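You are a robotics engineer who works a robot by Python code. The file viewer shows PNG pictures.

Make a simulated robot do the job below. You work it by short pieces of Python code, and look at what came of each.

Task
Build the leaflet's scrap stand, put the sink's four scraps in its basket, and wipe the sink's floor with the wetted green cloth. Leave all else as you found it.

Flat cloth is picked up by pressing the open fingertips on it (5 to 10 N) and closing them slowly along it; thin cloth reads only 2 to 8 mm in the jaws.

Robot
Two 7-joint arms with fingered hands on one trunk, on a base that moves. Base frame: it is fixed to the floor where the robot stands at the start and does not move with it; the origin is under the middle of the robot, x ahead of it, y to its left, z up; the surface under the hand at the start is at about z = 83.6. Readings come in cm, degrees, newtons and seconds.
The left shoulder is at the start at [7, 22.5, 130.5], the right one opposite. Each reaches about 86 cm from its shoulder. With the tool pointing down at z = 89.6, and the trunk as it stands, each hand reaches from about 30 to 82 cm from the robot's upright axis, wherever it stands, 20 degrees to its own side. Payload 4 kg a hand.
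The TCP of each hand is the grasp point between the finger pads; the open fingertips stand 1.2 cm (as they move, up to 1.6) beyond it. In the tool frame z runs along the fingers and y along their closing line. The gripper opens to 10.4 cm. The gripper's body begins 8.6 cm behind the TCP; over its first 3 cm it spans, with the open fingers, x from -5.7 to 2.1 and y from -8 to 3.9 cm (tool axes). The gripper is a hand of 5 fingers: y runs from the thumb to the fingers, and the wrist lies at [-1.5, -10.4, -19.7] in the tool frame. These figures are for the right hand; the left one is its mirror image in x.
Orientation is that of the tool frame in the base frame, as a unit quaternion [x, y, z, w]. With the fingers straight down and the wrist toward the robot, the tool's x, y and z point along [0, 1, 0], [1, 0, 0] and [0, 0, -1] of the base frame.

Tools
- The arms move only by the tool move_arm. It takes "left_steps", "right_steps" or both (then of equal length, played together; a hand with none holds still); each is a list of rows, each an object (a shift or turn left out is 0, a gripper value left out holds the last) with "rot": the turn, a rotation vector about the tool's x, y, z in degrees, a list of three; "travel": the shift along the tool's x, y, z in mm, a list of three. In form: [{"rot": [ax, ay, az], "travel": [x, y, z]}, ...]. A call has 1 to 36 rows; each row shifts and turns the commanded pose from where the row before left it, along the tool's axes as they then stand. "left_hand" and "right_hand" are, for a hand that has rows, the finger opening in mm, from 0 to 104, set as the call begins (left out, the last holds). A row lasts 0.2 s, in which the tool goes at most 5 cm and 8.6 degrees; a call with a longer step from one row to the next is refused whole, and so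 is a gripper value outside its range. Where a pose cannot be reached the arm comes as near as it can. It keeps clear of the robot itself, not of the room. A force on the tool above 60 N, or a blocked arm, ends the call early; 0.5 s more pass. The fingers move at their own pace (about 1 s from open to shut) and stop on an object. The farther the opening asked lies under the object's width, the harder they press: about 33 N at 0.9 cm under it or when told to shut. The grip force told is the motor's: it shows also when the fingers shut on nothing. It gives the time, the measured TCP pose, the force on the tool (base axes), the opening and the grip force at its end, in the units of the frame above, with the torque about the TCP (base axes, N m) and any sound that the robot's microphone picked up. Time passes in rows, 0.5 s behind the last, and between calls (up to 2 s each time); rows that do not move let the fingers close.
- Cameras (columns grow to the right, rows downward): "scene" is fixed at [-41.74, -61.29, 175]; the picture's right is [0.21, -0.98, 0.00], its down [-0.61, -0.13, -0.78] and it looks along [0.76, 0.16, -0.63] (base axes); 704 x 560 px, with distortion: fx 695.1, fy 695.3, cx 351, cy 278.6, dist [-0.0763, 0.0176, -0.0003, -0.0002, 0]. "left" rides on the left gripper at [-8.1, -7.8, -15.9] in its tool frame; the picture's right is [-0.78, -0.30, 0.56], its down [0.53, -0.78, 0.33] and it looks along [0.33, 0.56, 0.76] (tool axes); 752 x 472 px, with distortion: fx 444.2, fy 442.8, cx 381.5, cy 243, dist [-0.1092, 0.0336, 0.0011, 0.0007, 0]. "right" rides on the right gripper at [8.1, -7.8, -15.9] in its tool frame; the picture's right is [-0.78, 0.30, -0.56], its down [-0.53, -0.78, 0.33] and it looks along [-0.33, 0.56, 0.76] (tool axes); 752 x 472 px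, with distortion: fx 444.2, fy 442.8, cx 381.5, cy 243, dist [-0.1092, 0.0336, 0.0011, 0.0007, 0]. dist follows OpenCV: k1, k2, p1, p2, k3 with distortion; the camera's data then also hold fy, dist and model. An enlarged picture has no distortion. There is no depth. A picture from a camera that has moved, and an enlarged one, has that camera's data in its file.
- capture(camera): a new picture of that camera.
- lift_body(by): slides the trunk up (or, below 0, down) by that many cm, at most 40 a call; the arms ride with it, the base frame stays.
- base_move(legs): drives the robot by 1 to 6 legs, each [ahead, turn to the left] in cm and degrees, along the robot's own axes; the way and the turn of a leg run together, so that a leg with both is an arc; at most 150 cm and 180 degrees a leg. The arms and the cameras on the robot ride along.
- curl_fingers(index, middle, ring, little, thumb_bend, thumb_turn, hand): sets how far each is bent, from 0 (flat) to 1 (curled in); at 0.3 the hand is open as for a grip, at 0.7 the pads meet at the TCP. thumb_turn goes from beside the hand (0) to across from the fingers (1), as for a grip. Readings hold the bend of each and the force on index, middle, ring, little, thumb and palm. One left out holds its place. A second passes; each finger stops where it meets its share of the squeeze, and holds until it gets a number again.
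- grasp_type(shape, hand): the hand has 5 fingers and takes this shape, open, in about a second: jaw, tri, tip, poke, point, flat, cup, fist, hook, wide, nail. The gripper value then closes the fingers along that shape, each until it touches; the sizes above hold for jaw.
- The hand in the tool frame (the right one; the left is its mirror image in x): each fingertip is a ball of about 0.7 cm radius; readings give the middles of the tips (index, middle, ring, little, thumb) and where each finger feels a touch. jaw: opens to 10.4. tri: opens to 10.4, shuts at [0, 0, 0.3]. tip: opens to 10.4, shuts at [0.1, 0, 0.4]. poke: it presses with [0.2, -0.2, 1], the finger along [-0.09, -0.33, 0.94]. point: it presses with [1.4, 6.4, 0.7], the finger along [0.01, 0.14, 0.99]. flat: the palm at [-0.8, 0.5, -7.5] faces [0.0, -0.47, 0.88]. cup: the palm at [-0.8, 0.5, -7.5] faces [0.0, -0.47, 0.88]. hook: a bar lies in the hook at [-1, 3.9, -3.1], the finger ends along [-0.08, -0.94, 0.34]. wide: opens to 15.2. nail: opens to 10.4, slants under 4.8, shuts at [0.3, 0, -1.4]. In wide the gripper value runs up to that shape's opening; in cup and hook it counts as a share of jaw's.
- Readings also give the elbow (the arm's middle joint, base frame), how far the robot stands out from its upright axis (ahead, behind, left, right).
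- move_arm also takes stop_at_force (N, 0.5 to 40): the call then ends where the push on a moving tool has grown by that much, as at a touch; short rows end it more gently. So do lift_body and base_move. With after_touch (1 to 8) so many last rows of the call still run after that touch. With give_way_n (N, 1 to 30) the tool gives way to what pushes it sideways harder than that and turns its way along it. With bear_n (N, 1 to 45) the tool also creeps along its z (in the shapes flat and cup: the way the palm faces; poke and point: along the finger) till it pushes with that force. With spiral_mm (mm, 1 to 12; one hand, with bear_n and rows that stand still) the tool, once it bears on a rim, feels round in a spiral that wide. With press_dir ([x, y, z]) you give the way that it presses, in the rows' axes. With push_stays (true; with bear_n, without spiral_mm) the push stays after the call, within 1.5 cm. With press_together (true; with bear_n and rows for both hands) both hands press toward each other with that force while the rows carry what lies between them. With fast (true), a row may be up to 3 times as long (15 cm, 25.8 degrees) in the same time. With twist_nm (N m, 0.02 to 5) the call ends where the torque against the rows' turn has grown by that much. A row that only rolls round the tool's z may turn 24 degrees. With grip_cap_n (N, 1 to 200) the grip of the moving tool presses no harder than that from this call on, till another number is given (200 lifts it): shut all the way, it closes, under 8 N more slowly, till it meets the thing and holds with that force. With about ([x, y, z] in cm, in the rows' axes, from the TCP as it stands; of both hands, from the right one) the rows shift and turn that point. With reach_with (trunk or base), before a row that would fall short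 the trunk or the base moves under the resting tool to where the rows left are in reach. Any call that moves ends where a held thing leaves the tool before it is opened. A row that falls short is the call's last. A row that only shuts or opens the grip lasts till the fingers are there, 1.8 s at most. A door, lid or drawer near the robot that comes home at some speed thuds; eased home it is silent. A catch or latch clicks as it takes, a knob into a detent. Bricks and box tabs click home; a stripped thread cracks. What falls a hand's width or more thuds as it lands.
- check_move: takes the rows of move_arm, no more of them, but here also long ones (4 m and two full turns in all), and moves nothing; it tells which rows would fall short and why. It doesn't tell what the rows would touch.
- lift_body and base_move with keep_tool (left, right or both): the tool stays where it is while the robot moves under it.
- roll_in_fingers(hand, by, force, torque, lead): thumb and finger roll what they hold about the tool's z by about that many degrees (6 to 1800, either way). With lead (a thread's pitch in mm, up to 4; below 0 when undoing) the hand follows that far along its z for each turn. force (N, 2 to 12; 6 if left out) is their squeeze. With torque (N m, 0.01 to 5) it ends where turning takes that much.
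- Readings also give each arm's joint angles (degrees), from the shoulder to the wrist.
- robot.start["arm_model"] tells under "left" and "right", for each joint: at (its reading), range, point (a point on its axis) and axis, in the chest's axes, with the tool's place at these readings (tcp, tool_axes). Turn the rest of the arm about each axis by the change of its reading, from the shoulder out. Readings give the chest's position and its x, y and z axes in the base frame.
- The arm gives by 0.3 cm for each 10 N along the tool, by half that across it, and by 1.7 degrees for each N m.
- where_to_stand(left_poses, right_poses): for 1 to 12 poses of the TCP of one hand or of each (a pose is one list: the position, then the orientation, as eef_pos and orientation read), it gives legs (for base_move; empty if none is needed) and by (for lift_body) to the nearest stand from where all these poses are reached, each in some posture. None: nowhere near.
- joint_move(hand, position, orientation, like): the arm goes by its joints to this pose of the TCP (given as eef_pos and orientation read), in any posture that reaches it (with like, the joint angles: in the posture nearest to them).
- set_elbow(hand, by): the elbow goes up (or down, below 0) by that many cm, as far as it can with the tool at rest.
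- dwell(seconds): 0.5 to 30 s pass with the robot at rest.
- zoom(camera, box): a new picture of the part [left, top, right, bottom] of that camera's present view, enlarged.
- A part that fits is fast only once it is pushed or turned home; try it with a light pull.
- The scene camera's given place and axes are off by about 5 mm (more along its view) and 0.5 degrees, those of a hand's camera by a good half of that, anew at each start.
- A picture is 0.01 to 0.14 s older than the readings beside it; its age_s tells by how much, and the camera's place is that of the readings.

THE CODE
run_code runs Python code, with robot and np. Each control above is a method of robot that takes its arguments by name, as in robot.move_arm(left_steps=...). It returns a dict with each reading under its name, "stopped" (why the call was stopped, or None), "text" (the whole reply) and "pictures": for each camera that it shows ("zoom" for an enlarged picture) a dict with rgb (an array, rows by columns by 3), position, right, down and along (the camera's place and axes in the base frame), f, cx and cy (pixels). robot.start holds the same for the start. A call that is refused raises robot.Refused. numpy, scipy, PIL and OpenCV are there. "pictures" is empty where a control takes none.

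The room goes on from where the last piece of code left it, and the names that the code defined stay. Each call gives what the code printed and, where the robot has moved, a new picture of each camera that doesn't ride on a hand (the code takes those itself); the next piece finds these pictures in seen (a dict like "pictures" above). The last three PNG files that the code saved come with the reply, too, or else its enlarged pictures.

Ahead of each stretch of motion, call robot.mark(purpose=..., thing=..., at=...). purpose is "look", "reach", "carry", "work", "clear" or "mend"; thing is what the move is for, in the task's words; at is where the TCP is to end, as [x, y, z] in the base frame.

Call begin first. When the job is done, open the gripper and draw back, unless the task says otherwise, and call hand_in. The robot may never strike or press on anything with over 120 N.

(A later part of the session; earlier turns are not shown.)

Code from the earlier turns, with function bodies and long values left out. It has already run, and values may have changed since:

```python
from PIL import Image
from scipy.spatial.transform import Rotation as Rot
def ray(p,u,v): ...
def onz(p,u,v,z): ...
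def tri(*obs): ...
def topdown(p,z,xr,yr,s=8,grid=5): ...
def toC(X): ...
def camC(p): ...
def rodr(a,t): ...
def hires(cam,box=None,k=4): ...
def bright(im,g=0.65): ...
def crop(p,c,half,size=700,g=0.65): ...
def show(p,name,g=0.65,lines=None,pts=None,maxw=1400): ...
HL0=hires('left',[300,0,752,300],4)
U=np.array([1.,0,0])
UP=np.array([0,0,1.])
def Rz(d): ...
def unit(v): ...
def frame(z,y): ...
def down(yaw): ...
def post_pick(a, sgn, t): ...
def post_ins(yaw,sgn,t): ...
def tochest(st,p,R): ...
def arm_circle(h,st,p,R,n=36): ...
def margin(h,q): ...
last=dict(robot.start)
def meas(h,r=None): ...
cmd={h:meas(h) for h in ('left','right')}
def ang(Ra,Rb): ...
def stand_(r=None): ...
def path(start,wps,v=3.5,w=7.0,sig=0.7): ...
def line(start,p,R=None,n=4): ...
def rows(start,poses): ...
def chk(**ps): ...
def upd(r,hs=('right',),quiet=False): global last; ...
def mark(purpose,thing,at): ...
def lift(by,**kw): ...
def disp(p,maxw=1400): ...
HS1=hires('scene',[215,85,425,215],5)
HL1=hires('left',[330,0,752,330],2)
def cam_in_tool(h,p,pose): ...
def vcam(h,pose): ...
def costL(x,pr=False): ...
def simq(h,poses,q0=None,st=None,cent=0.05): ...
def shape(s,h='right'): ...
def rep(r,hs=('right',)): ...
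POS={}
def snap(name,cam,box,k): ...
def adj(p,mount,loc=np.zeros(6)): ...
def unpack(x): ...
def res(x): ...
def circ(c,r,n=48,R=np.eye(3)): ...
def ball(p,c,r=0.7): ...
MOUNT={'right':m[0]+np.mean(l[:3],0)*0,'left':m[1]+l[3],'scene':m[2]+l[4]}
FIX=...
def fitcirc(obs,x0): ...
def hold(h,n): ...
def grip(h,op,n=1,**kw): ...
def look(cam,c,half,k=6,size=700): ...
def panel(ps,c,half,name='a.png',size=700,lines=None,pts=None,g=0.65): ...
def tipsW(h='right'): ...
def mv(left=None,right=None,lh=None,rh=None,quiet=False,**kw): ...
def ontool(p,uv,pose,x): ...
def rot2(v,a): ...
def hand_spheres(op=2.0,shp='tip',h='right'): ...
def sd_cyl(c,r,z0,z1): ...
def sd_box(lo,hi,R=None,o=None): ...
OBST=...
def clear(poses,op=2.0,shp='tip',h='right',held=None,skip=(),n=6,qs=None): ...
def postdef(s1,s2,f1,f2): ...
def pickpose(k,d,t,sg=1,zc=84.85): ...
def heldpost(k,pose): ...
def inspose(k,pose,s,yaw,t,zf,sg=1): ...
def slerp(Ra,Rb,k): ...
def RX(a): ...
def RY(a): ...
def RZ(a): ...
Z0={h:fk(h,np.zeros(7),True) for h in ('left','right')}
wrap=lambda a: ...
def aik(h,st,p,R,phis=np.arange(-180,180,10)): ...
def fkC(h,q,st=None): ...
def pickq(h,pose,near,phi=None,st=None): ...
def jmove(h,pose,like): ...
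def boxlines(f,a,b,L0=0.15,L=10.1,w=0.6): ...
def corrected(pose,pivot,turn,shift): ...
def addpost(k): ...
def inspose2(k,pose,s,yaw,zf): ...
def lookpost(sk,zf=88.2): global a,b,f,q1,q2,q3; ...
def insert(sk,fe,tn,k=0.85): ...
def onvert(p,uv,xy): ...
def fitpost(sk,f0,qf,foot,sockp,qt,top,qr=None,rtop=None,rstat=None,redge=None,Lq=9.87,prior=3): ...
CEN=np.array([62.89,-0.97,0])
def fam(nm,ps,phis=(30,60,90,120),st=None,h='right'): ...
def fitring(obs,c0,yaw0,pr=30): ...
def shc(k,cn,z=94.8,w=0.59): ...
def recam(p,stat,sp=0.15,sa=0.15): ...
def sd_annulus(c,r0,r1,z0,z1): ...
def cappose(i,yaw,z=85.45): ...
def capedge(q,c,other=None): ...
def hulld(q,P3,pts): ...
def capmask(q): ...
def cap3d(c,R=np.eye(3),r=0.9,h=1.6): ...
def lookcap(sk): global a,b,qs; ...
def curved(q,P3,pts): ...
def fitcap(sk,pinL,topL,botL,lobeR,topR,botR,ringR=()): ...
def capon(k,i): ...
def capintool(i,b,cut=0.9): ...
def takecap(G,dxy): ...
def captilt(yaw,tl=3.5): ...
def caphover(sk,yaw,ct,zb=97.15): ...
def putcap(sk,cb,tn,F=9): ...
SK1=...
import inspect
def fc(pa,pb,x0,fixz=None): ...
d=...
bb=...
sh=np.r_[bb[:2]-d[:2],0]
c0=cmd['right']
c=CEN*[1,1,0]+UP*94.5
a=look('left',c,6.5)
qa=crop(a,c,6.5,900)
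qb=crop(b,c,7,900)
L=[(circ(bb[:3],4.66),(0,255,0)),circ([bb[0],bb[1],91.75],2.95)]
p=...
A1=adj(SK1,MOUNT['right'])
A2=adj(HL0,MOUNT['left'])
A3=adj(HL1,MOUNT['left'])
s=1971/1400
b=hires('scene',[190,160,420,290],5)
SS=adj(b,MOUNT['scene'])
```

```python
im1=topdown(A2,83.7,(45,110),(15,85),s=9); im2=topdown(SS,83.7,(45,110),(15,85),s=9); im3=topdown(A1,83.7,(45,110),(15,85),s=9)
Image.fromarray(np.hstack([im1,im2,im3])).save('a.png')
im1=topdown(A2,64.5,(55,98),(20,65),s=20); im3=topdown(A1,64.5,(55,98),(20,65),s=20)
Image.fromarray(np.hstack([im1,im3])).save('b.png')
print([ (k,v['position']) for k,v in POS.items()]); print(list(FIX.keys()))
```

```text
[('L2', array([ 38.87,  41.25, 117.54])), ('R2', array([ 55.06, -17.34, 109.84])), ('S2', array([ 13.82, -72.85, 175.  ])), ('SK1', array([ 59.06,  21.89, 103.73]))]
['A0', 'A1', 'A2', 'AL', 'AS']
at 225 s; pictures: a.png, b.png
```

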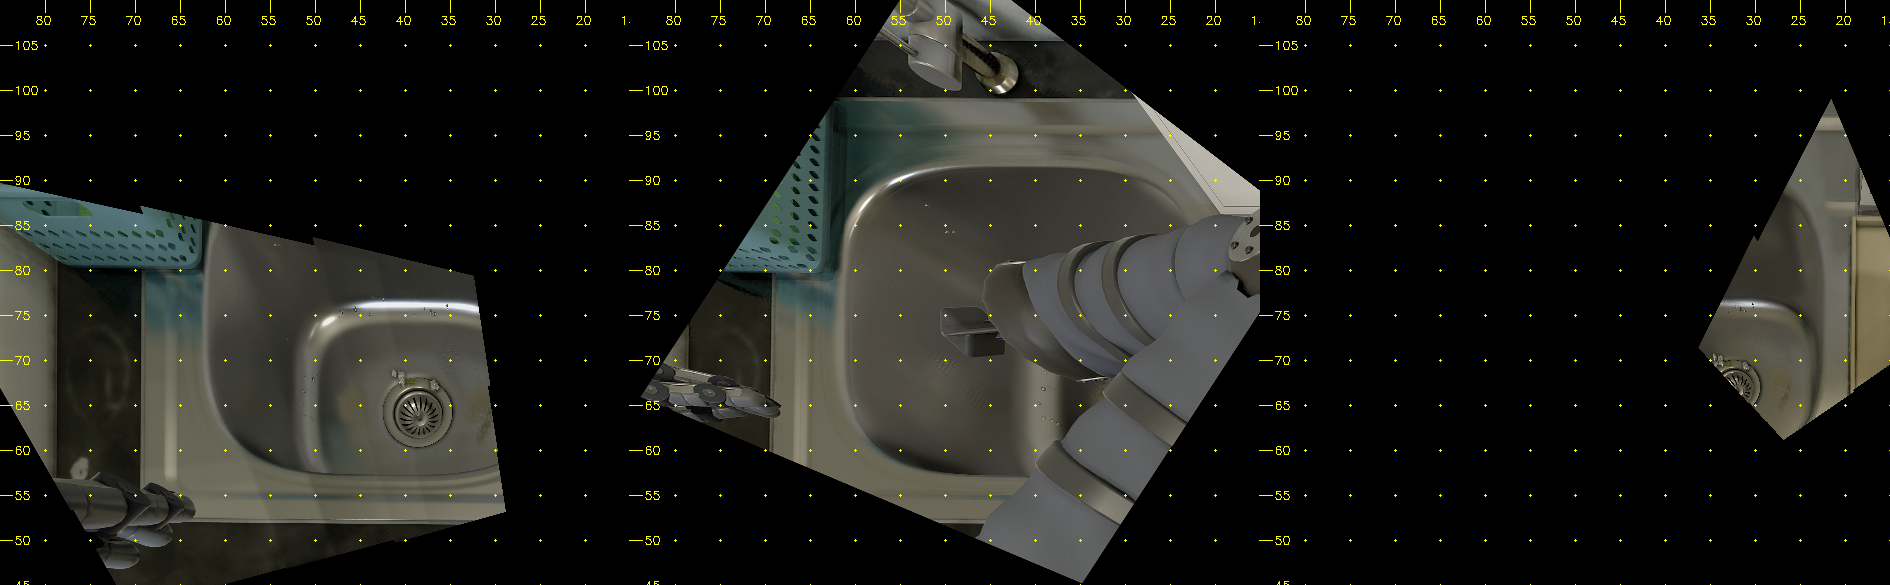

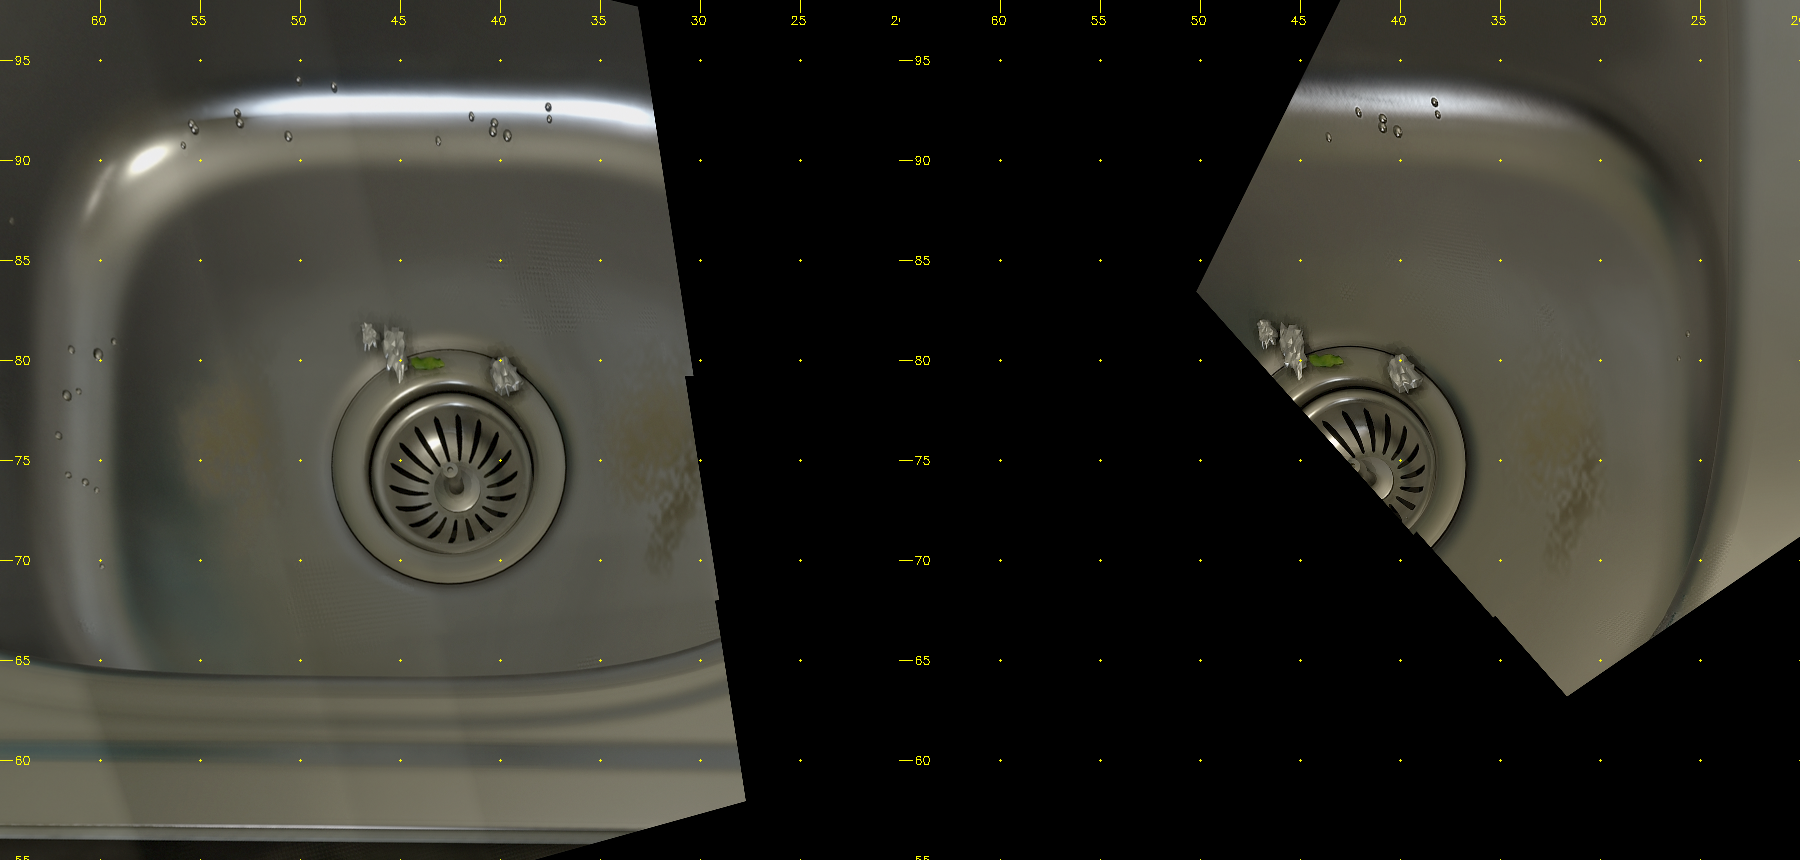

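```python
b=hires('scene',[0,0,352,560],3); SF=adj(b,MOUNT['scene']); show(SF,'a.png',g=0.55)
Image.fromarray(topdown(SF,0,(-30,70),(0,110),s=9,grid=10)).save('b.png')
print(robot.start['text'][:3000])
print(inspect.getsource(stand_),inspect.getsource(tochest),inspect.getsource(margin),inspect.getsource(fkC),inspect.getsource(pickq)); print(Z0['left'][2], [ (j['range']) for j in robot.start['arm_model']['left']['joints']] if 'joints' in robot.start['arm_model']['left'] else robot.start['arm_model']['left'])
```

```text
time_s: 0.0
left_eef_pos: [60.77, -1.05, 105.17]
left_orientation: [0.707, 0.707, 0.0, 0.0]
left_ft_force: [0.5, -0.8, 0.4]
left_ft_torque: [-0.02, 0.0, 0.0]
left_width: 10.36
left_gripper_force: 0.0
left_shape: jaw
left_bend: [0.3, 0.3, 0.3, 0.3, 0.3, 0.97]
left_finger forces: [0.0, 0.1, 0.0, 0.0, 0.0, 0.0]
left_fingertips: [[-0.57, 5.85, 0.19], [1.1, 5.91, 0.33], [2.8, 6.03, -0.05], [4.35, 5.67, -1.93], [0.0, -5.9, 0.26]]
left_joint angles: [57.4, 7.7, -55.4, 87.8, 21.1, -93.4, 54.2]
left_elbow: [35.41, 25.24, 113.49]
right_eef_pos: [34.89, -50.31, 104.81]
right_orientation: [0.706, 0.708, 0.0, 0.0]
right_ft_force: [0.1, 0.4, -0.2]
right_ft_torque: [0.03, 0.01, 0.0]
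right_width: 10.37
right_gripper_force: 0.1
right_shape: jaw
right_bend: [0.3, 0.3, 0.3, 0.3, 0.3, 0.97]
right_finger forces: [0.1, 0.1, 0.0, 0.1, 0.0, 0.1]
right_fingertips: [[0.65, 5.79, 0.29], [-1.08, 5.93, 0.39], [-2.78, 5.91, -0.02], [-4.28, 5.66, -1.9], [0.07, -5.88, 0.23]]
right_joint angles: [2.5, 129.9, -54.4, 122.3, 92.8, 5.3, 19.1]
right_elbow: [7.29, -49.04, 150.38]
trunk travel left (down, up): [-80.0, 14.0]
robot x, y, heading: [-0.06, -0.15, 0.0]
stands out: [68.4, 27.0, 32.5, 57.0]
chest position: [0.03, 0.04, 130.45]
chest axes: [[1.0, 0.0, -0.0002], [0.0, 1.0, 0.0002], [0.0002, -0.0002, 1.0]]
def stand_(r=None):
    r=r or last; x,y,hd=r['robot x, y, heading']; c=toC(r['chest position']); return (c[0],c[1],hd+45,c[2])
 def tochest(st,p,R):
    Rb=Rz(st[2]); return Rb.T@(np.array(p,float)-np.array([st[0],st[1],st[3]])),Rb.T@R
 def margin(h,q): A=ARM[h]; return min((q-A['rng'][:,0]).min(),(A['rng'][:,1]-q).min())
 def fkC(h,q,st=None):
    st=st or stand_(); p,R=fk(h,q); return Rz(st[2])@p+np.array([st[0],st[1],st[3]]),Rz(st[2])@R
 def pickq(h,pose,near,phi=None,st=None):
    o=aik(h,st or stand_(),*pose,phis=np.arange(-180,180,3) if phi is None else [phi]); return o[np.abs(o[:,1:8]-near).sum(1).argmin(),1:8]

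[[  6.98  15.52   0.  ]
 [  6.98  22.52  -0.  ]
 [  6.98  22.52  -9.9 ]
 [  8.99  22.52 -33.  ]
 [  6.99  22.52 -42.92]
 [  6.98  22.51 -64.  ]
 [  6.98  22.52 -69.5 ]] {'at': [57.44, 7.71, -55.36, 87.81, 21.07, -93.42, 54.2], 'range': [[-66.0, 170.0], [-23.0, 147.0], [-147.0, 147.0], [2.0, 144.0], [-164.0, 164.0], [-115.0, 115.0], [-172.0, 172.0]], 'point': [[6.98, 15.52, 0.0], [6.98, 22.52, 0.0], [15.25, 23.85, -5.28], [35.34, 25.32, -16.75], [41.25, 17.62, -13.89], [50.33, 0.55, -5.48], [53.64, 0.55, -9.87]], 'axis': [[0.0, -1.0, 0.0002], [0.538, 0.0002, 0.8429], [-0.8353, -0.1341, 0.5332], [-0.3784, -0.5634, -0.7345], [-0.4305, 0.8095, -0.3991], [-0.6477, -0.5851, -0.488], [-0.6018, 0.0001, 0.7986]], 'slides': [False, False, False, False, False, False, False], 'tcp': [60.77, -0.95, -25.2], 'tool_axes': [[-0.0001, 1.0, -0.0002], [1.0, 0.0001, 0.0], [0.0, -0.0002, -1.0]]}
at 225 s; pictures: a.png, b.png
```

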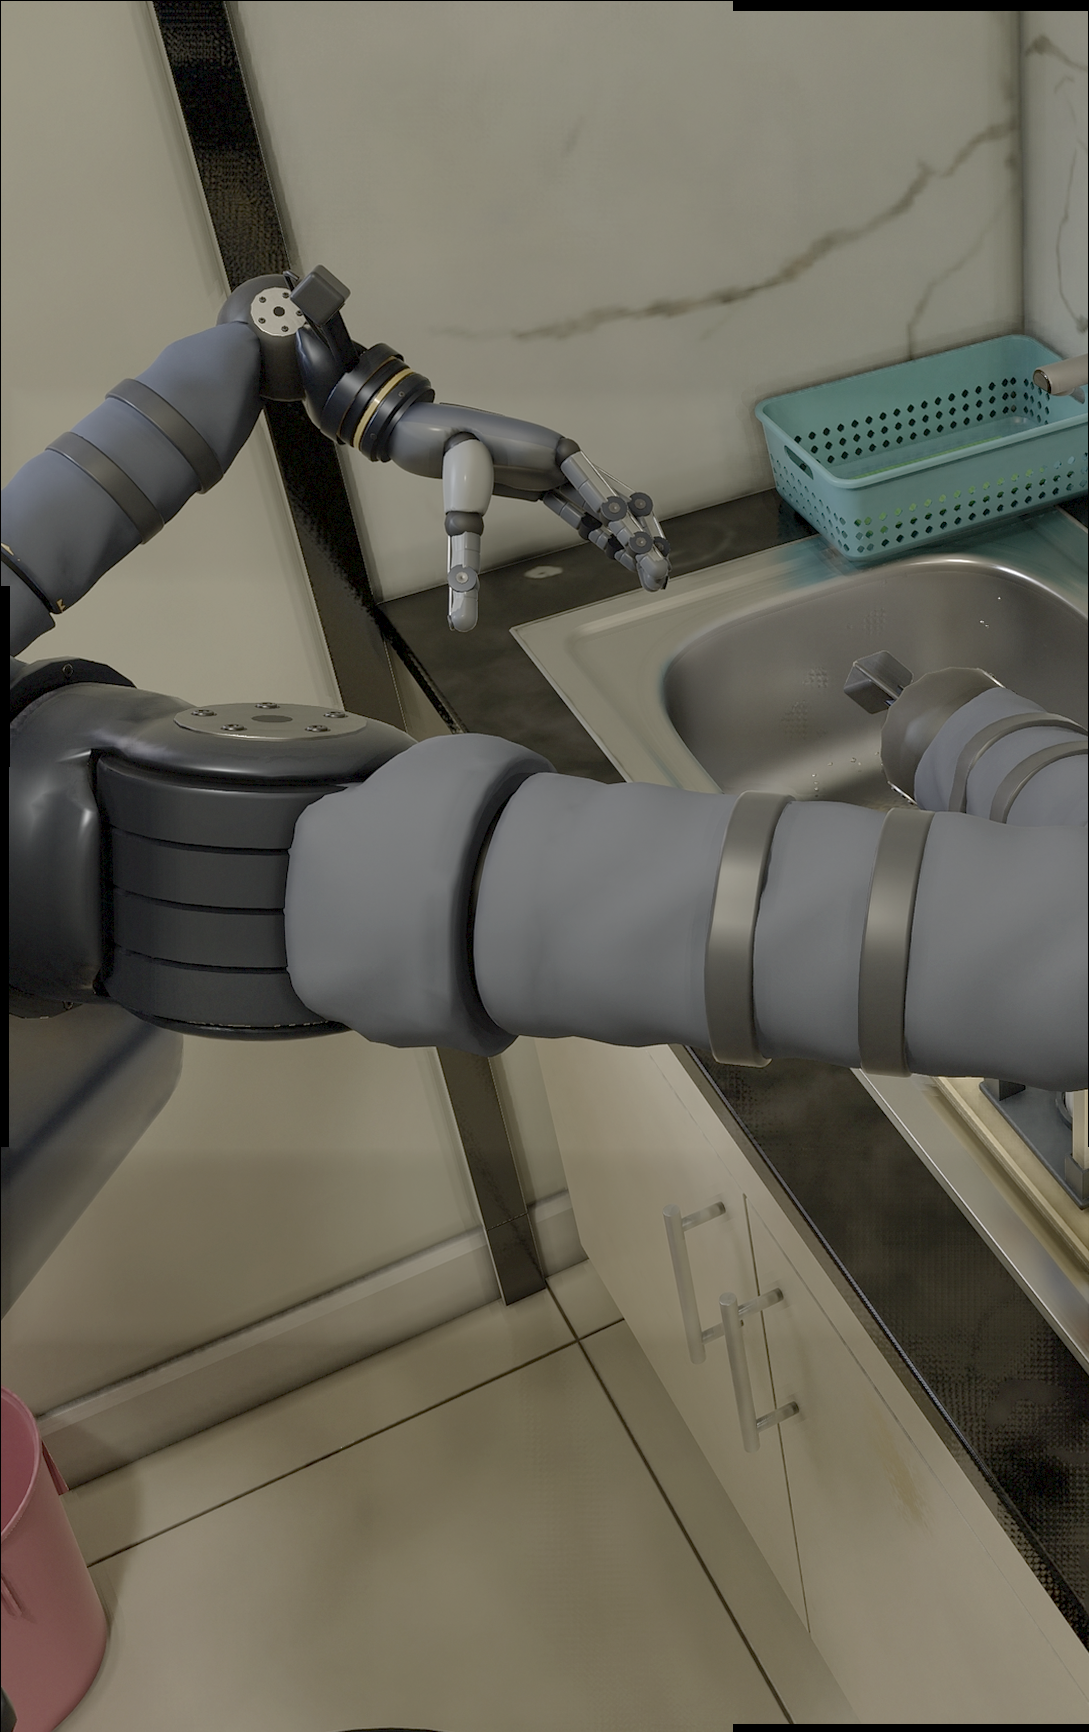

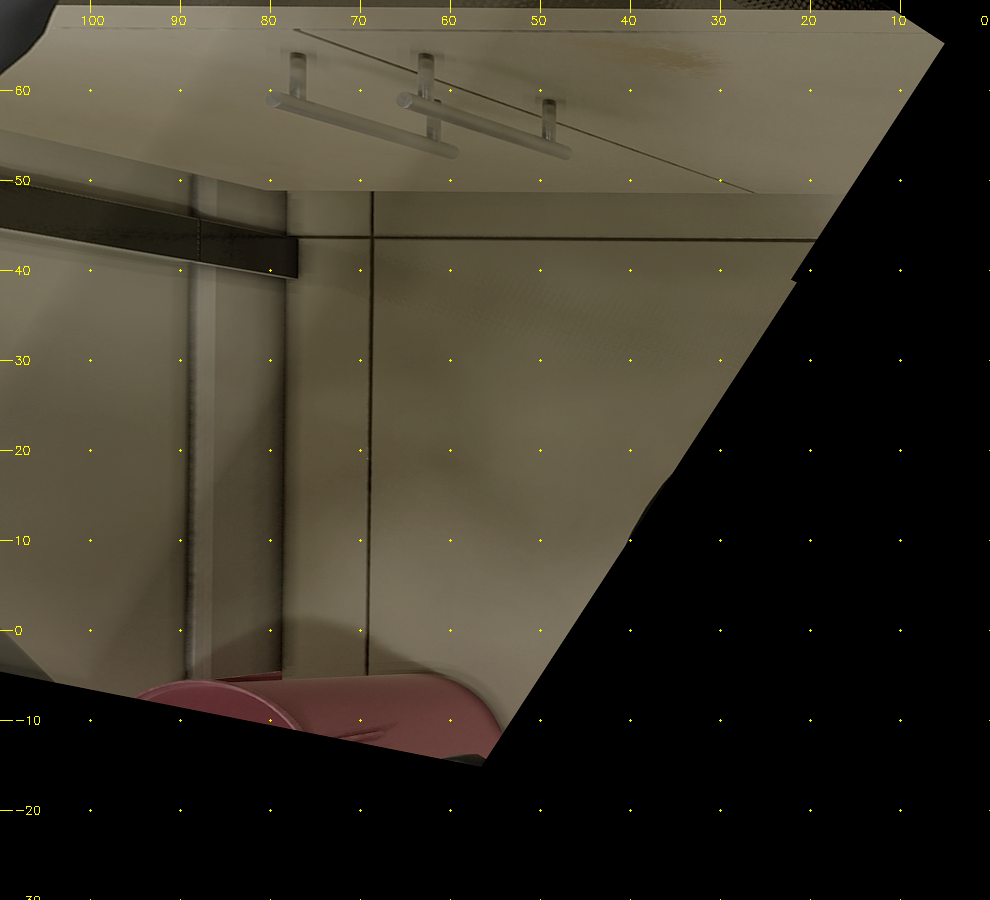

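```python
H1=adj(HS1,MOUNT['scene'])
def onv(p,u,v,V0):
    o,d=ray(p,u,v); return o+d*(V0-o[1])/d[1]
def onu(p,u,v,U0):
    o,d=ray(p,u,v); return o+d*(U0-o[0])/d[0]
tb=onz(H1,882,523,83.7); print('tap base',tb)
for nm,px in [('pin top',(813,355)),('pin base',(813,424)),('cyl front',(797,455)),('body centre',(891,428)),('spout end',(613,172)),('outlet',(652,192)),('bend top',(835,92)),('col',(895,250))]:
    print(nm,onv(H1,*px,tb[1]))
for nm,px in [('FL',(137,218)),('FR',(290,345)),('BR',(742,208)),('BL',(580,97))]:
    print(nm,[onz(H1,*px,z)[:2] for z in (91,92,93)])
print(onz(SS,420,97,83.9),onz(H1,720,350,83.9))
b=hires('scene',[225,90,410,200],6); TB=adj(b,MOUNT['scene']); show(TB,'a.png')
Image.fromarray(np.hstack([topdown(TB,92,(70,112),(52,86),s=18),topdown(TB,84.3,(70,112),(52,86),s=18),topdown(A2,92,(70,112),(52,86),s=18)])).save('b.png')
b=hires('scene',[0,500,220,560],4); show(b,'c.png',g=0.5)
```

```text
tap base [101.68  43.88  83.7 ]
pin top [97.28 43.88 94.37]
pin base [97.38 43.88 90.66]
cyl front [96.5  43.88 89.26]
body centre [101.99  43.88  88.95]
spout end [ 86.5   43.88 106.6 ]
outlet [ 88.48  43.88 105.11]
bend top [ 98.12  43.88 107.29]
col [101.79  43.88  98.48]
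FL [array([79.58, 79.55]), array([78.8 , 77.73]), array([78.03, 75.92])]
FR [array([79.97, 63.51]), array([79.19, 61.89]), array([78.41, 60.27])]
BR [array([106.36,  63.36]), array([105.27,  61.74]), array([104.17,  60.12])]
BL [array([106.18,  79.06]), array([105.09,  77.25]), array([104.  ,  75.44])]
[79.61 63.13 83.9 ] [104.24  62.15  83.9 ]
at 225 s; pictures: a.png, b.png, c.png
```

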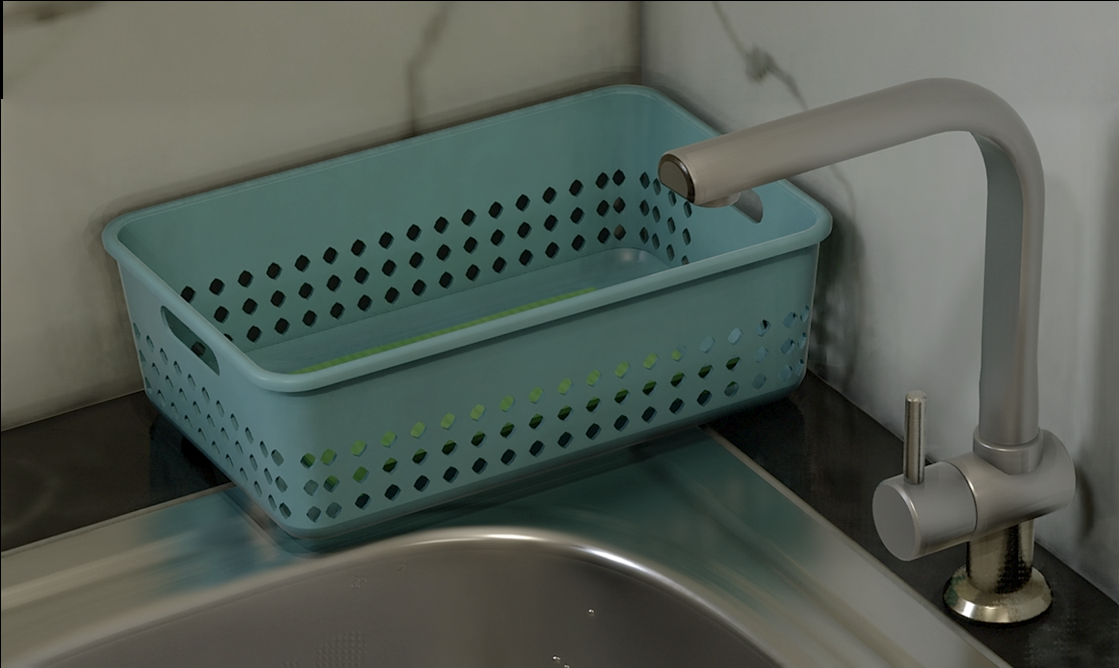

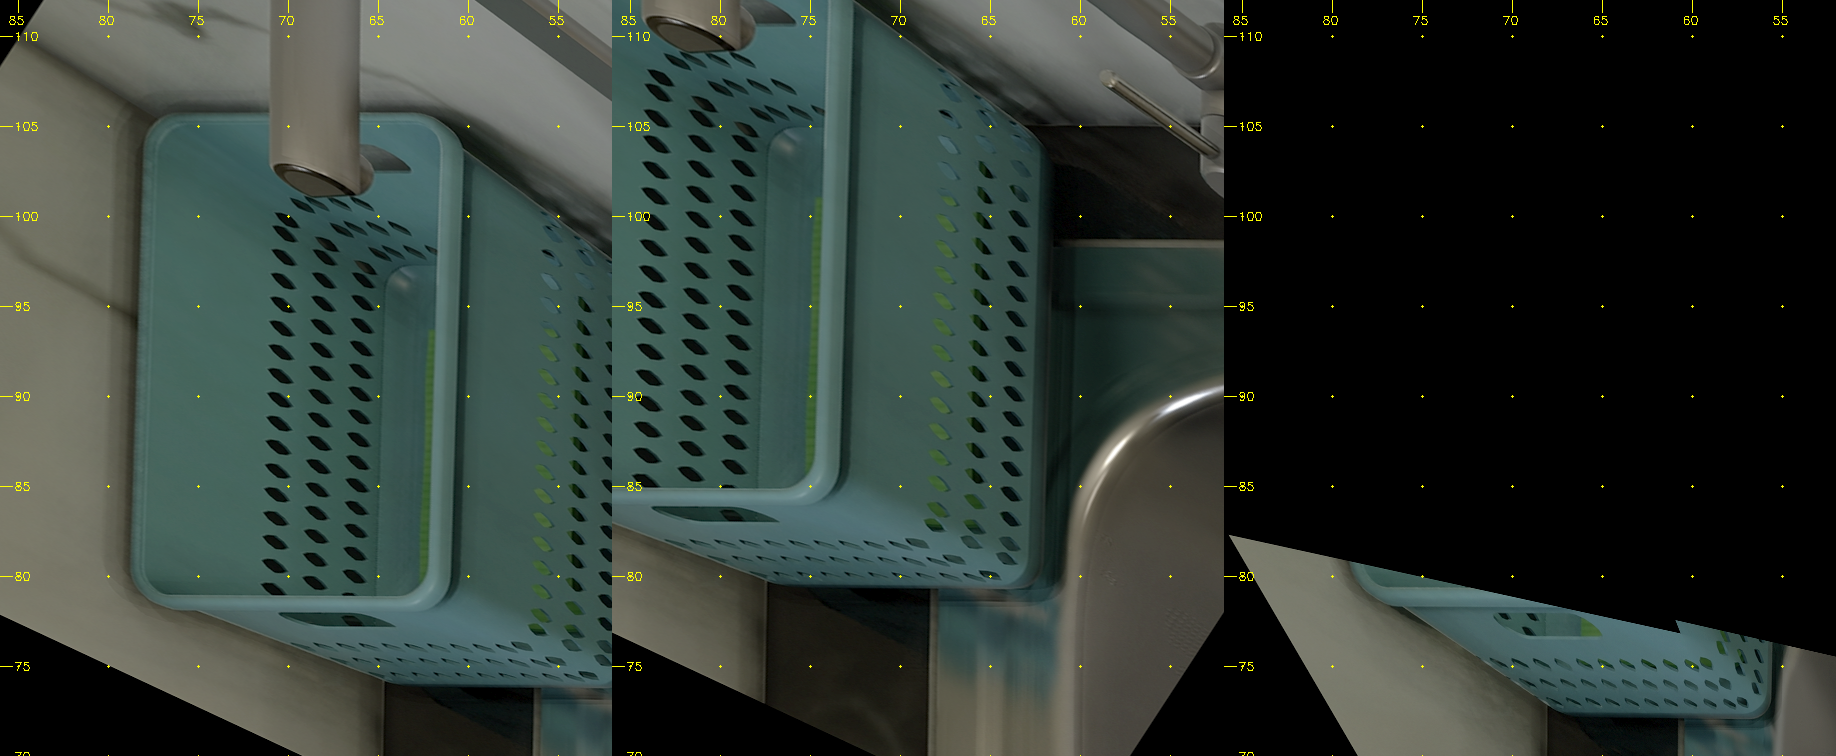

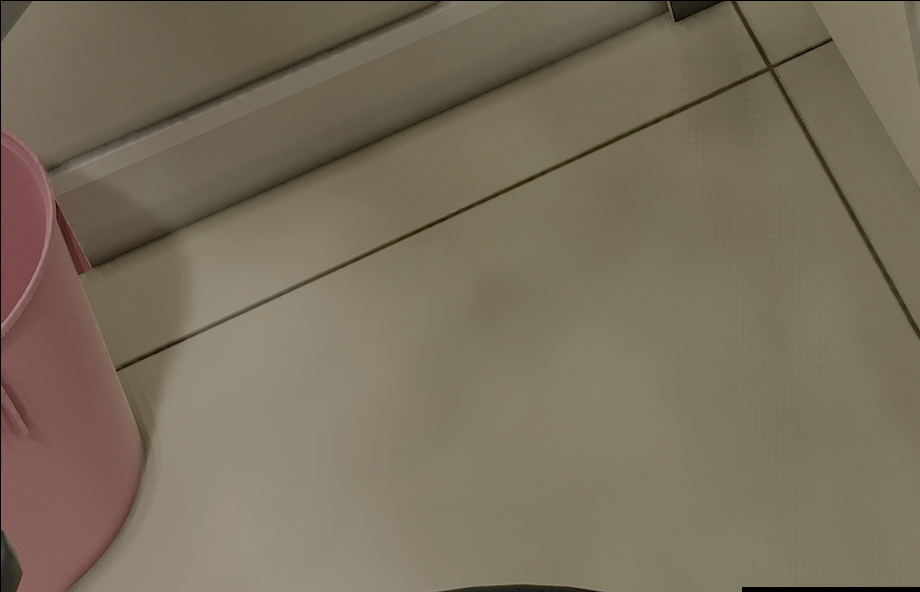

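```python
def sd_rr(P,c,hw,r):
    d=np.abs(P[:,:2]-c)-(np.array(hw)-r); return np.linalg.norm(np.maximum(d,0),axis=1)+np.minimum(d.max(1),0)-r
SKC=np.array([74.6,42.5])
def sd_counter(P):
    z=P[:,2]; din=-sd_rr(P,SKC,(17.2,19.1),11.0)   # >0 inside the bowl's outline
    top=z-83.8; fl=z-64.3
    side=np.where(top>0,np.hypot(np.maximum(din,0),top),din)
    fil=np.where((din<3)&(fl<3.5),3-np.hypot(3-din,3.5-fl),99)
    d=np.where(din>0,np.minimum(np.minimum(side,fl),fil),np.where(top>0,top,np.maximum(top,din)))
    fr=43.5-P[:,0]
    return np.where(fr>0,np.hypot(fr,np.maximum(top,0)),d)
def sd_seg(a,b,r):
    a=np.array(a,float); b=np.array(b,float)
    def f(P):
        t=np.clip((P-a)@(b-a)/((b-a)@(b-a)),0,1); return np.linalg.norm(P-a-t[:,None]*(b-a),axis=1)-r
    return f
def sd_teal(P):
    z=P[:,2]; d=sd_rr(P,np.array([92.0,69.5]),(13.7,8.7),2.0)+np.clip(92-z,0,8)*0.1
    w=np.maximum(d,-d-1.0); return np.where(z>92.2,np.hypot(np.maximum(w,0),z-92.2),w)
OBST['counter']=sd_counter; OBST.pop('sieve'); OBST.pop('sievedisc')
OBST['knob']=sd_cyl(CEN,0.62,95.9,97.2); OBST['teal']=sd_teal
OBST['wallL']=lambda P:np.where((P[:,0]>37)&(P[:,0]<46),76.5,78.3)-P[:,1]; OBST['wallB']=lambda P:105.2-P[:,0]
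OBST['spout']=sd_seg((87.5,43.6,106.5),(100,43.6,106.5),1.6); OBST['column']=sd_seg((101.7,43.6,84),(101.7,43.6,105),1.6)
OBST['tapbody']=sd_seg((98,43.6,89.1),(103,43.6,89.1),2.0); OBST['lever']=sd_seg((97.3,43.6,90),(97.3,43.6,94.2),0.35)
def armpts(h,q,st):
    p0,R0_,pts,axs=Z0[h]; R=np.eye(3); t=np.zeros(3); out=[]
    for i in range(7):
        out.append(R@pts[i]+t); Ri=Rot.from_rotvec(np.radians(q[i])*np.array(axs[i])).as_matrix(); t=R@(pts[i]-Ri@pts[i])+t; R=R@Ri
    out=np.array(out)@Rz(st[2]).T+np.array([st[0],st[1],st[3]]); return out[1],out[3],out[5]
def armsph(h,q,st):
    S,E,W=armpts(h,q,st); t=np.linspace(0,1,14)[:,None]
    return ['upper']*14+['fore']*14,np.vstack([S+(E-S)*t,E+(W-E)*t]),np.r_[np.interp(t[:,0],[0,.3,1],[7,6.2,5.8]),np.interp(t[:,0],[0,.4,.8,1],[5.8,5.3,4.6,4.3])]
def armclear(h,q,st,n=3):
    N,P,Rr=armsph(h,q,st); o=[]
    for k,f in OBST.items():
        d=f(P)-Rr; j=d.argmin(); o.append((round(float(d[j]),1),k,N[j]))
    return sorted(o)[:n]
st=stand_(); print(armpts('left',last['left_joint angles'],st),toC(last['left_elbow']))
sc=adj(camC(seen['scene']),MOUNT['scene']); Ls=[]
for h in ('left','right'):
    N,P,Rr=armsph(h,last[h+'_joint angles'],st); Ls+=[ball(sc,p_,r_) for p_,r_ in zip(P[::2],Rr[::2])]+[ball(sc,P[-1],Rr[-1])]
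show(crop(sc,(230,220),230,1100),'a.png',lines=Ls)
```

```text
(array([-10.95,  20.78, 128.79]), array([  9.13,  40.56, 111.51]), array([ 37.33,  50.58, 119.85])) [  8.81  40.72 111.42]
at 225 s; pictures: a.png
```

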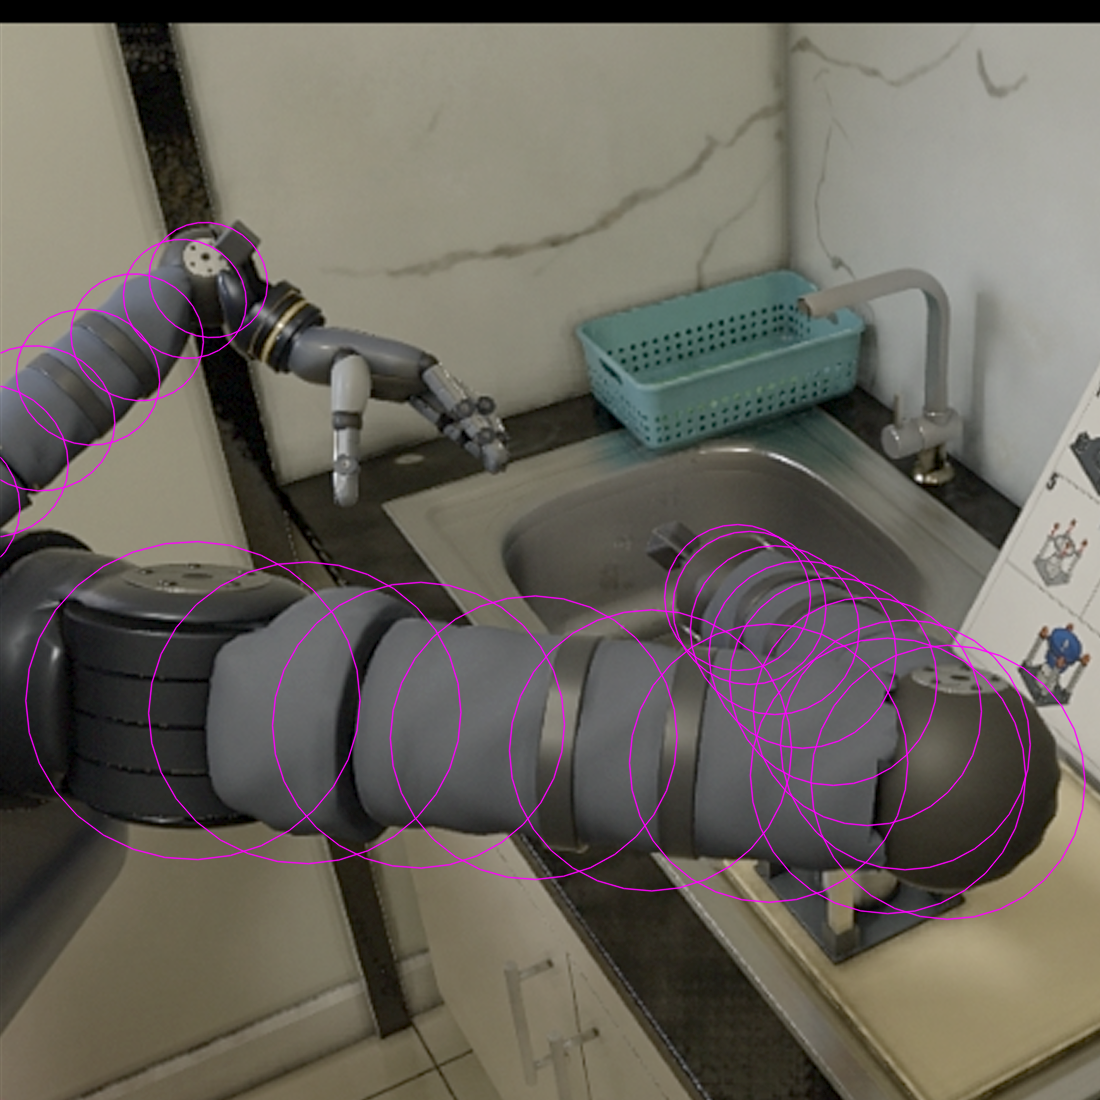

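```python
def tilt(yaw,fw): return down(yaw)@RX(np.radians(-fw))   # fw>0: fingers tip forward
print(tilt(0,20)[:,2])
def test(nm,h,pose,st,phis=(0,30,60,90,120),op=2,shp='nail'):
    S=armpts(h,np.zeros(7),st)[0]; W=pose[0]+pose[1]@np.array([1.5 if h=='left' else -1.5,-10.4,-19.7])
    print(nm,'d %.1f'%np.linalg.norm(W-S),clear([pose],op,shp,h,n=2))
    o=aik(h,st,*pose,phis=phis); o=o[o[:,6]<0] if len(o) else o
    for x in o: print('   ',np.round(x).astype(int),armclear(h,x[1:8],st,2))
for st in [(15.3,31,0,119)]:
    test('ball','left',(np.array([79.1,39.7,63.7]),down(-15)),st)
    test('small','left',(np.array([81,46.4,63.8]),down(0)),st)
    test('lifted','left',(np.array([74,38,92]),down(-20)),st)
    test('drop','left',(np.array([64.5,0.3,94.5]),down(-55)),st)
    test('over','left',(np.array([64.5,0.3,100]),down(-55)),st)
    test('cloth','left',(np.array([88,68,85.3]),down(0)),st,op=10,shp='jaw')
st=(15.3,31,0,110)
test('cloth','left',(np.array([88,68,85.3]),down(0)),st,op=10,shp='jaw')
test('cloth','left',(np.array([90,68,85.3]),down(0)),st,op=10,shp='jaw')
for hd in (0,5):
  st=(15.3,31,hd,108)
  for ya in (55,70):
    z=Rz(ya)@U; Rt=frame(z,Rz(ya-90)@U); test('tap %d %d'%(hd,ya),'right',(np.array([97.3,43.6,93.3]),Rt),st,op=1,shp='tip',phis=(30,90))
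```

```text
[ 0.34  0.   -0.94]
ball d 59.9 [('counter', (-1.7, 'thumbtip', 0)), ('rimL', (11.8, 'camera', 0))]
    [  0  29  -6 -10  49   3 -42  -5  17] [(-2.2, 'counter', 'fore'), (16.4, 'teal', 'fore')]
    [ 30  34   5 -38  49  16 -40  14  28] [(-1.5, 'counter', 'fore'), (15.3, 'wallL', 'upper')]
    [ 60  44  13 -67  49  27 -35  34  36] [(0.3, 'counter', 'fore'), (11.7, 'wallL', 'upper')]
    [ 90  56  14 -97  49  37 -28  54  37] [(2.6, 'counter', 'fore'), (11.8, 'wallL', 'upper')]
    [ 120   67   10 -127   49   42  -20   79   20] [(4.4, 'counter', 'fore'), (13.9, 'wallL', 'upper')]
small d 60.2 [('counter', (-1.6, 'thumbtip', 0)), ('teal', (9.4, 'palm', 0))]
    [  0  31  -3  -6  48  -6 -42  10  20] [(-1.6, 'counter', 'fore'), (12.3, 'teal', 'fore')]
    [ 30  35   8 -34  48   7 -42  28  31] [(-1.0, 'counter', 'fore'), (12.3, 'teal', 'fore')]
    [ 60  43  15 -63  48  21 -39  47  38] [(0.6, 'counter', 'fore'), (10.2, 'wallL', 'upper')]
    [ 90  55  18 -94  48  32 -33  66  41] [(2.7, 'counter', 'fore'), (10.3, 'wallL', 'upper')]
    [ 120   67   14 -125   48   42  -25   86   22] [(4.8, 'counter', 'fore'), (12.2, 'teal', 'fore')]
lifted d 44.4 [('spout', (8.83, 'palm', 0)), ('counter', (15.25, 'f0tip', 0))]
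    [  0  32  -7 -12 100   4 -96  -4  16] [(3.0, 'counter', 'upper'), (17.5, 'spout', 'fore')]
    [ 30  40  13 -33 100  24 -90  18  25] [(5.8, 'counter', 'upper'), (10.8, 'wallL', 'upper')]
    [ 60  57  29 -59 100  40 -77  38  38] [(3.9, 'wallL', 'upper'), (14.1, 'counter', 'upper')]
    [ 90  82  34 -93 100  53 -60  56  44] [(2.1, 'wallL', 'upper'), (17.5, 'spout', 'fore')]
    [ 120  107   27 -126  100   60  -41   73   21] [(5.6, 'wallL', 'upper'), (17.5, 'spout', 'fore')]
drop d 57.9 [('basket', (-0.62, 'thumb', 0)), ('ringtop', (-0.5, 'thumb', 0))]
    [ 60  70 -23 -73  58  48 -66  22   0] [(13.6, 'pinFL', 'fore'), (14.1, 'basket', 'fore')]
    [ 90  86 -21 -94  58  69 -53  31   2] [(13.6, 'pinFL', 'fore'), (14.1, 'basket', 'fore')]
over d 57.7 [('basket', (2.28, 'thumbtip', 0)), ('knob', (2.35, 'f0tip', 0))]
    [ 90  91 -21 -89  59  73 -58  30   2] [(17.8, 'wallL', 'upper'), (18.9, 'pinFL', 'fore')]
cloth d 59.3 [('counter', (0.4, 'thumbtip', 0)), ('teal', (1.44, 'thumb', 0))]
    [  0  50  12  10  52  10 -68 -17  35] [(4.5, 'wallL', 'fore'), (8.4, 'teal', 'fore')]
    [ 30  51  25 -17  52  31 -63  -3  48] [(4.5, 'wallL', 'fore'), (8.5, 'teal', 'fore')]
    [ 60  59  36 -49  52  52 -54   9  50] [(0.4, 'wallL', 'upper'), (8.5, 'teal', 'fore')]
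    [ 90  74  41 -85  52  73 -42  17  50] [(-1.4, 'wallL', 'upper'), (8.5, 'teal', 'fore')]
    [ 120   90   38 -122   52   99  -28   19   25] [(0.1, 'wallL', 'upper'), (8.5, 'teal', 'fore')]
cloth d 57.8 [('counter', (0.4, 'thumbtip', 0)), ('teal', (1.44, 'thumb', 0))]
    [  0  56  13   9  59  10 -80 -15  35] [(4.0, 'counter', 'upper'), (4.5, 'wallL', 'fore')]
    [ 30  57  28 -18  59  33 -74   0  41] [(4.3, 'wallL', 'fore'), (5.8, 'counter', 'upper')]
    [ 60  66  39 -50  59  54 -64  11  51] [(-1.1, 'wallL', 'upper'), (8.4, 'teal', 'fore')]
    [ 90  84  44 -88  59  76 -50  19  57] [(-2.9, 'wallL', 'upper'), (8.5, 'teal', 'fore')]
    [ 120  102   40 -127   59  102  -35   19   20] [(-1.1, 'wallL', 'upper'), (8.5, 'teal', 'fore')]
cloth d 59.7 [('counter', (0.4, 'thumbtip', 0)), ('teal', (3.44, 'thumb', 0))]
    [  0  60  14   8  50  10 -75 -15  37] [(4.5, 'wallL', 'fore'), (6.1, 'counter', 'upper')]
    [ 30  61  26 -20  50  33 -71  -2  44] [(4.5, 'wallL', 'fore'), (7.6, 'teal', 'fore')]
    [ 60  70  36 -52  50  56 -61   8  48] [(1.0, 'wallL', 'upper'), (8.2, 'teal', 'fore')]
    [ 90  84  40 -88  50  80 -49  14  48] [(-0.6, 'wallL', 'upper'), (8.5, 'teal', 'fore')]
    [ 120   99   36 -125   50  108  -37   12   22] [(0.8, 'wallL', 'upper'), (8.5, 'teal', 'fore')]
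tap 0 55 d 62.7 [('lever', (0.21, 'f0tip', 0)), ('column', (0.91, 'f0tip', 0))]
    [  90   75   -8  -96   32  -34  -27 -147   15] [(6.0, 'pinFL', 'upper'), (6.2, 'lobeFL', 'upper')]
tap 0 70 d 64.0 [('lever', (0.21, 'f0tip', 0)), ('column', (0.72, 'f0tip', 0))]
    [ 30  68 -14 -37  16 156 -12 -37   8] [(5.0, 'counter', 'fore'), (5.5, 'rimL', 'fore')]
    [  90   75  -10  -95   16 -112  -15  -70   13] [(5.2, 'counter', 'fore'), (6.2, 'rimL', 'fore')]
tap 5 55 d 60.7 [('lever', (0.21, 'f0tip', 0)), ('column', (0.91, 'f0tip', 0))]
    [ 30  56  -5 -39  45 -47 -18 165   7] [(0.9, 'rimF', 'fore'), (0.9, 'rimL', 'fore')]
    [  90   76    3  -95   45  -29  -33 -153   19] [(2.6, 'pinFL', 'upper'), (3.0, 'lobeFL', 'upper')]
tap 5 70 d 62.0 [('lever', (0.21, 'f0tip', 0)), ('column', (0.72, 'f0tip', 0))]
    [ 30  59  -3 -36  37 100  -5  19  20] [(2.3, 'rimF', 'fore'), (2.4, 'rimL', 'fore')]
    [  90   76    5  -94   37  -73  -15 -112   28] [(1.7, 'pinFL', 'upper'), (2.2, 'lobeFL', 'upper')]
at 225 s; pictures: none, as the robot has not moved
```

```python
for st in [(15.3,15.3,-22,119),(15.3,21,-15,119)]:
    print('=====',st)
    test('ball','left',(np.array([79.1,39.7,63.7]),down(0)),st,phis=(30,60,90))
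    test('small','left',(np.array([81,46.4,63.8]),down(0)),st,phis=(30,60,90))
    test('lifted','left',(np.array([74,38,92]),down(-15)),st,phis=(30,60,90))
    test('drop','left',(np.array([64.5,0.3,94.5]),down(-35)),st,phis=(30,60,90))
    test('over','left',(np.array([64.5,0.3,100]),down(-35)),st,phis=(30,60,90))
    test('cloth','left',(np.array([88,68,85.3]),down(5)),st,op=10,shp='jaw',phis=(30,60,90))
    test('clothup','left',(np.array([86,66,104]),down(5)),st,op=10,shp='jaw',phis=(30,60,90))
```

```text
===== (15.3, 15.3, -22, 119)
ball d 53.0 [('counter', (-1.7, 'thumbtip', 0)), ('rimL', (9.36, 'camera', 0))]
    [ 30   3  23  10  76  16 -47  10  46] [(-3.2, 'counter', 'fore'), (17.3, 'rimL', 'fore')]
    [ 60   3  40 -15  76  20 -41  36  63] [(-1.3, 'counter', 'fore'), (17.3, 'rimL', 'fore')]
    [ 90  18  56 -49  76  20 -34  65  68] [(1.8, 'counter', 'fore'), (17.0, 'wallL', 'upper')]
small d 55.7 [('counter', (-1.6, 'thumbtip', 0)), ('teal', (9.4, 'palm', 0))]
    [ 30   6  26  17  67  25 -45  -4  49] [(-2.4, 'counter', 'fore'), (12.3, 'teal', 'fore')]
    [ 60   4  42  -7  67  33 -36  19  65] [(-0.5, 'counter', 'fore'), (12.3, 'teal', 'fore')]
    [ 90  14  56 -40  67  34 -27  46  65] [(2.3, 'counter', 'fore'), (12.3, 'teal', 'fore')]
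lifted d 35.9 [('spout', (9.04, 'palm', 0)), ('counter', (15.38, 'f0tip', 0))]
    [ 30   5  35  23 119  36 -94   5  21] [(3.2, 'counter', 'upper'), (17.9, 'spout', 'fore')]
    [ 60  -7  58  15 119  49 -76  25  25] [(10.8, 'wallL', 'upper'), (12.6, 'counter', 'upper')]
    [ 90 -29  83  19 119  56 -55  42  25] [(6.7, 'wallL', 'upper'), (17.9, 'spout', 'fore')]
drop d 37.6 [('ringtop', (-0.38, 'f0', 0)), ('basket', (-0.29, 'f0', 0))]
    [  30   37   11  -38  116   16 -104   33   11] [(4.5, 'counter', 'upper'), (9.0, 'rimF', 'fore')]
    [ 60  57  27 -62 116  35 -93  56  22] [(12.6, 'pinFL', 'fore'), (13.6, 'basket', 'fore')]
    [ 90  85  33 -93 116  48 -75  76  28] [(13.1, 'pinFL', 'fore'), (13.9, 'basket', 'fore')]
over d 37.3 [('basket', (2.18, 'f0tip', 0)), ('knob', (2.2, 'thumbtip', 0))]
    [  30   45    9  -35  116   20 -112   33    3] [(7.2, 'counter', 'upper'), (9.3, 'rimF', 'upper')]
    [ 60  63  26 -59 116  41 -98  56  17] [(17.0, 'counter', 'upper'), (17.0, 'pinFL', 'fore')]
    [ 90  91  33 -89 116  56 -79  74  28] [(18.5, 'pinFL', 'fore'), (19.1, 'basket', 'fore')]
cloth d 60.5 [('counter', (0.4, 'thumbtip', 0)), ('teal', (1.46, 'thumb', 0))]
    [ 30  27  53  23  46  43 -63 -22  44] [(5.4, 'wallL', 'fore'), (8.5, 'teal', 'fore')]
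    [ 60  23  64  -2  46  66 -53 -14  44] [(5.4, 'wallL', 'fore'), (8.5, 'teal', 'fore')]
    [ 90  34  75 -40  46  91 -41 -11  44] [(5.4, 'wallL', 'fore'), (8.5, 'teal', 'fore')]
clothup d 56.3 [('wallL', (6.31, 'palm', 0)), ('teal', (10.75, 'thumbtip', 0))]
    [ 30  34  63  21  65  44 -87 -10  28] [(7.4, 'wallL', 'fore'), (18.6, 'counter', 'upper')]
    [ 60  23  78   5  65  67 -73  -1  42] [(7.4, 'wallL', 'fore'), (24.2, 'counter', 'upper')]
    [ 90  -8  94  10  65  91 -57   3  53] [(7.4, 'wallL', 'fore'), (25.2, 'spout', 'fore')]
===== (15.3, 21, -15, 119)
ball d 54.2 [('counter', (-1.7, 'thumbtip', 0)), ('rimL', (9.36, 'camera', 0))]
    [ 30  13  21 -10  72   8 -48  24  44] [(-3.1, 'counter', 'fore'), (17.3, 'rimL', 'fore')]
    [ 60  21  36 -38  72  15 -44  48  59] [(-0.9, 'counter', 'fore'), (14.8, 'wallL', 'upper')]
    [ 90  40  46 -76  72  19 -39  74  69] [(2.3, 'counter', 'fore'), (14.2, 'wallL', 'upper')]
small d 56.0 [('counter', (-1.6, 'thumbtip', 0)), ('teal', (9.4, 'palm', 0))]
    [ 30  14  23  -2  66  17 -45  10  46] [(-2.3, 'counter', 'fore'), (12.3, 'teal', 'fore')]
    [ 60  19  38 -30  66  24 -39  34  61] [(-0.3, 'counter', 'fore'), (12.3, 'teal', 'fore')]
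    [ 90  35  49 -67  66  28 -31  60  64] [(2.5, 'counter', 'fore'), (12.3, 'teal', 'fore')]
lifted d 37.2 [('spout', (9.04, 'palm', 0)), ('counter', (15.38, 'f0tip', 0))]
    [ 30  19  31  -1 116  29 -95  14  20] [(3.3, 'counter', 'upper'), (16.2, 'wallL', 'upper')]
    [ 60  26  55 -22 116  43 -79  35  28] [(6.6, 'wallL', 'upper'), (12.6, 'counter', 'upper')]
    [ 90  69  72 -79 116  51 -60  54  28] [(4.8, 'wallL', 'upper'), (17.9, 'spout', 'fore')]
drop d 44.5 [('ringtop', (-0.38, 'f0', 0)), ('basket', (-0.29, 'f0', 0))]
    [ 30  45  -2 -47  99  14 -98  34  17] [(7.0, 'counter', 'upper'), (11.2, 'pinFL', 'fore')]
    [ 60  63  10 -68  99  34 -88  55  27] [(12.8, 'pinFL', 'fore'), (13.8, 'basket', 'fore')]
    [ 90  86  14 -94  99  50 -73  73  37] [(13.1, 'pinFL', 'fore'), (13.9, 'basket', 'fore')]
over d 44.3 [('basket', (2.18, 'f0tip', 0)), ('knob', (2.2, 'thumbtip', 0))]
    [  30   51   -4  -44  100   17 -105   33   10] [(9.7, 'counter', 'upper'), (12.7, 'rimF', 'upper')]
    [ 60  69   9 -65 100  39 -94  54  21] [(17.4, 'pinFL', 'fore'), (18.2, 'counter', 'upper')]
    [ 90  91  14 -89 100  56 -76  70  37] [(18.5, 'pinFL', 'fore'), (19.1, 'basket', 'fore')]
cloth d 58.5 [('counter', (0.4, 'thumbtip', 0)), ('teal', (1.46, 'thumb', 0))]
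    [ 30  34  44   9  56  36 -65 -11  50] [(5.4, 'wallL', 'fore'), (8.4, 'teal', 'fore')]
    [ 60  36  58 -19  56  57 -54   1  54] [(5.4, 'wallL', 'fore'), (8.5, 'teal', 'fore')]
    [ 90  55  68 -64  56  78 -41   8  54] [(5.4, 'wallL', 'fore'), (8.5, 'teal', 'fore')]
clothup d 54.3 [('wallL', (6.31, 'palm', 0)), ('teal', (10.75, 'thumbtip', 0))]
    [ 30  46  53   4  72  39 -89  -1  26] [(7.4, 'wallL', 'fore'), (17.1, 'counter', 'upper')]
    [ 60  53  70 -27  72  61 -75  10  40] [(4.8, 'wallL', 'upper'), (23.4, 'counter', 'upper')]
    [  90  109   77 -106   72   83  -58   16   41] [(1.4, 'wallL', 'upper'), (25.2, 'spout', 'fore')]
at 225 s; pictures: none, as the robot has not moved
```

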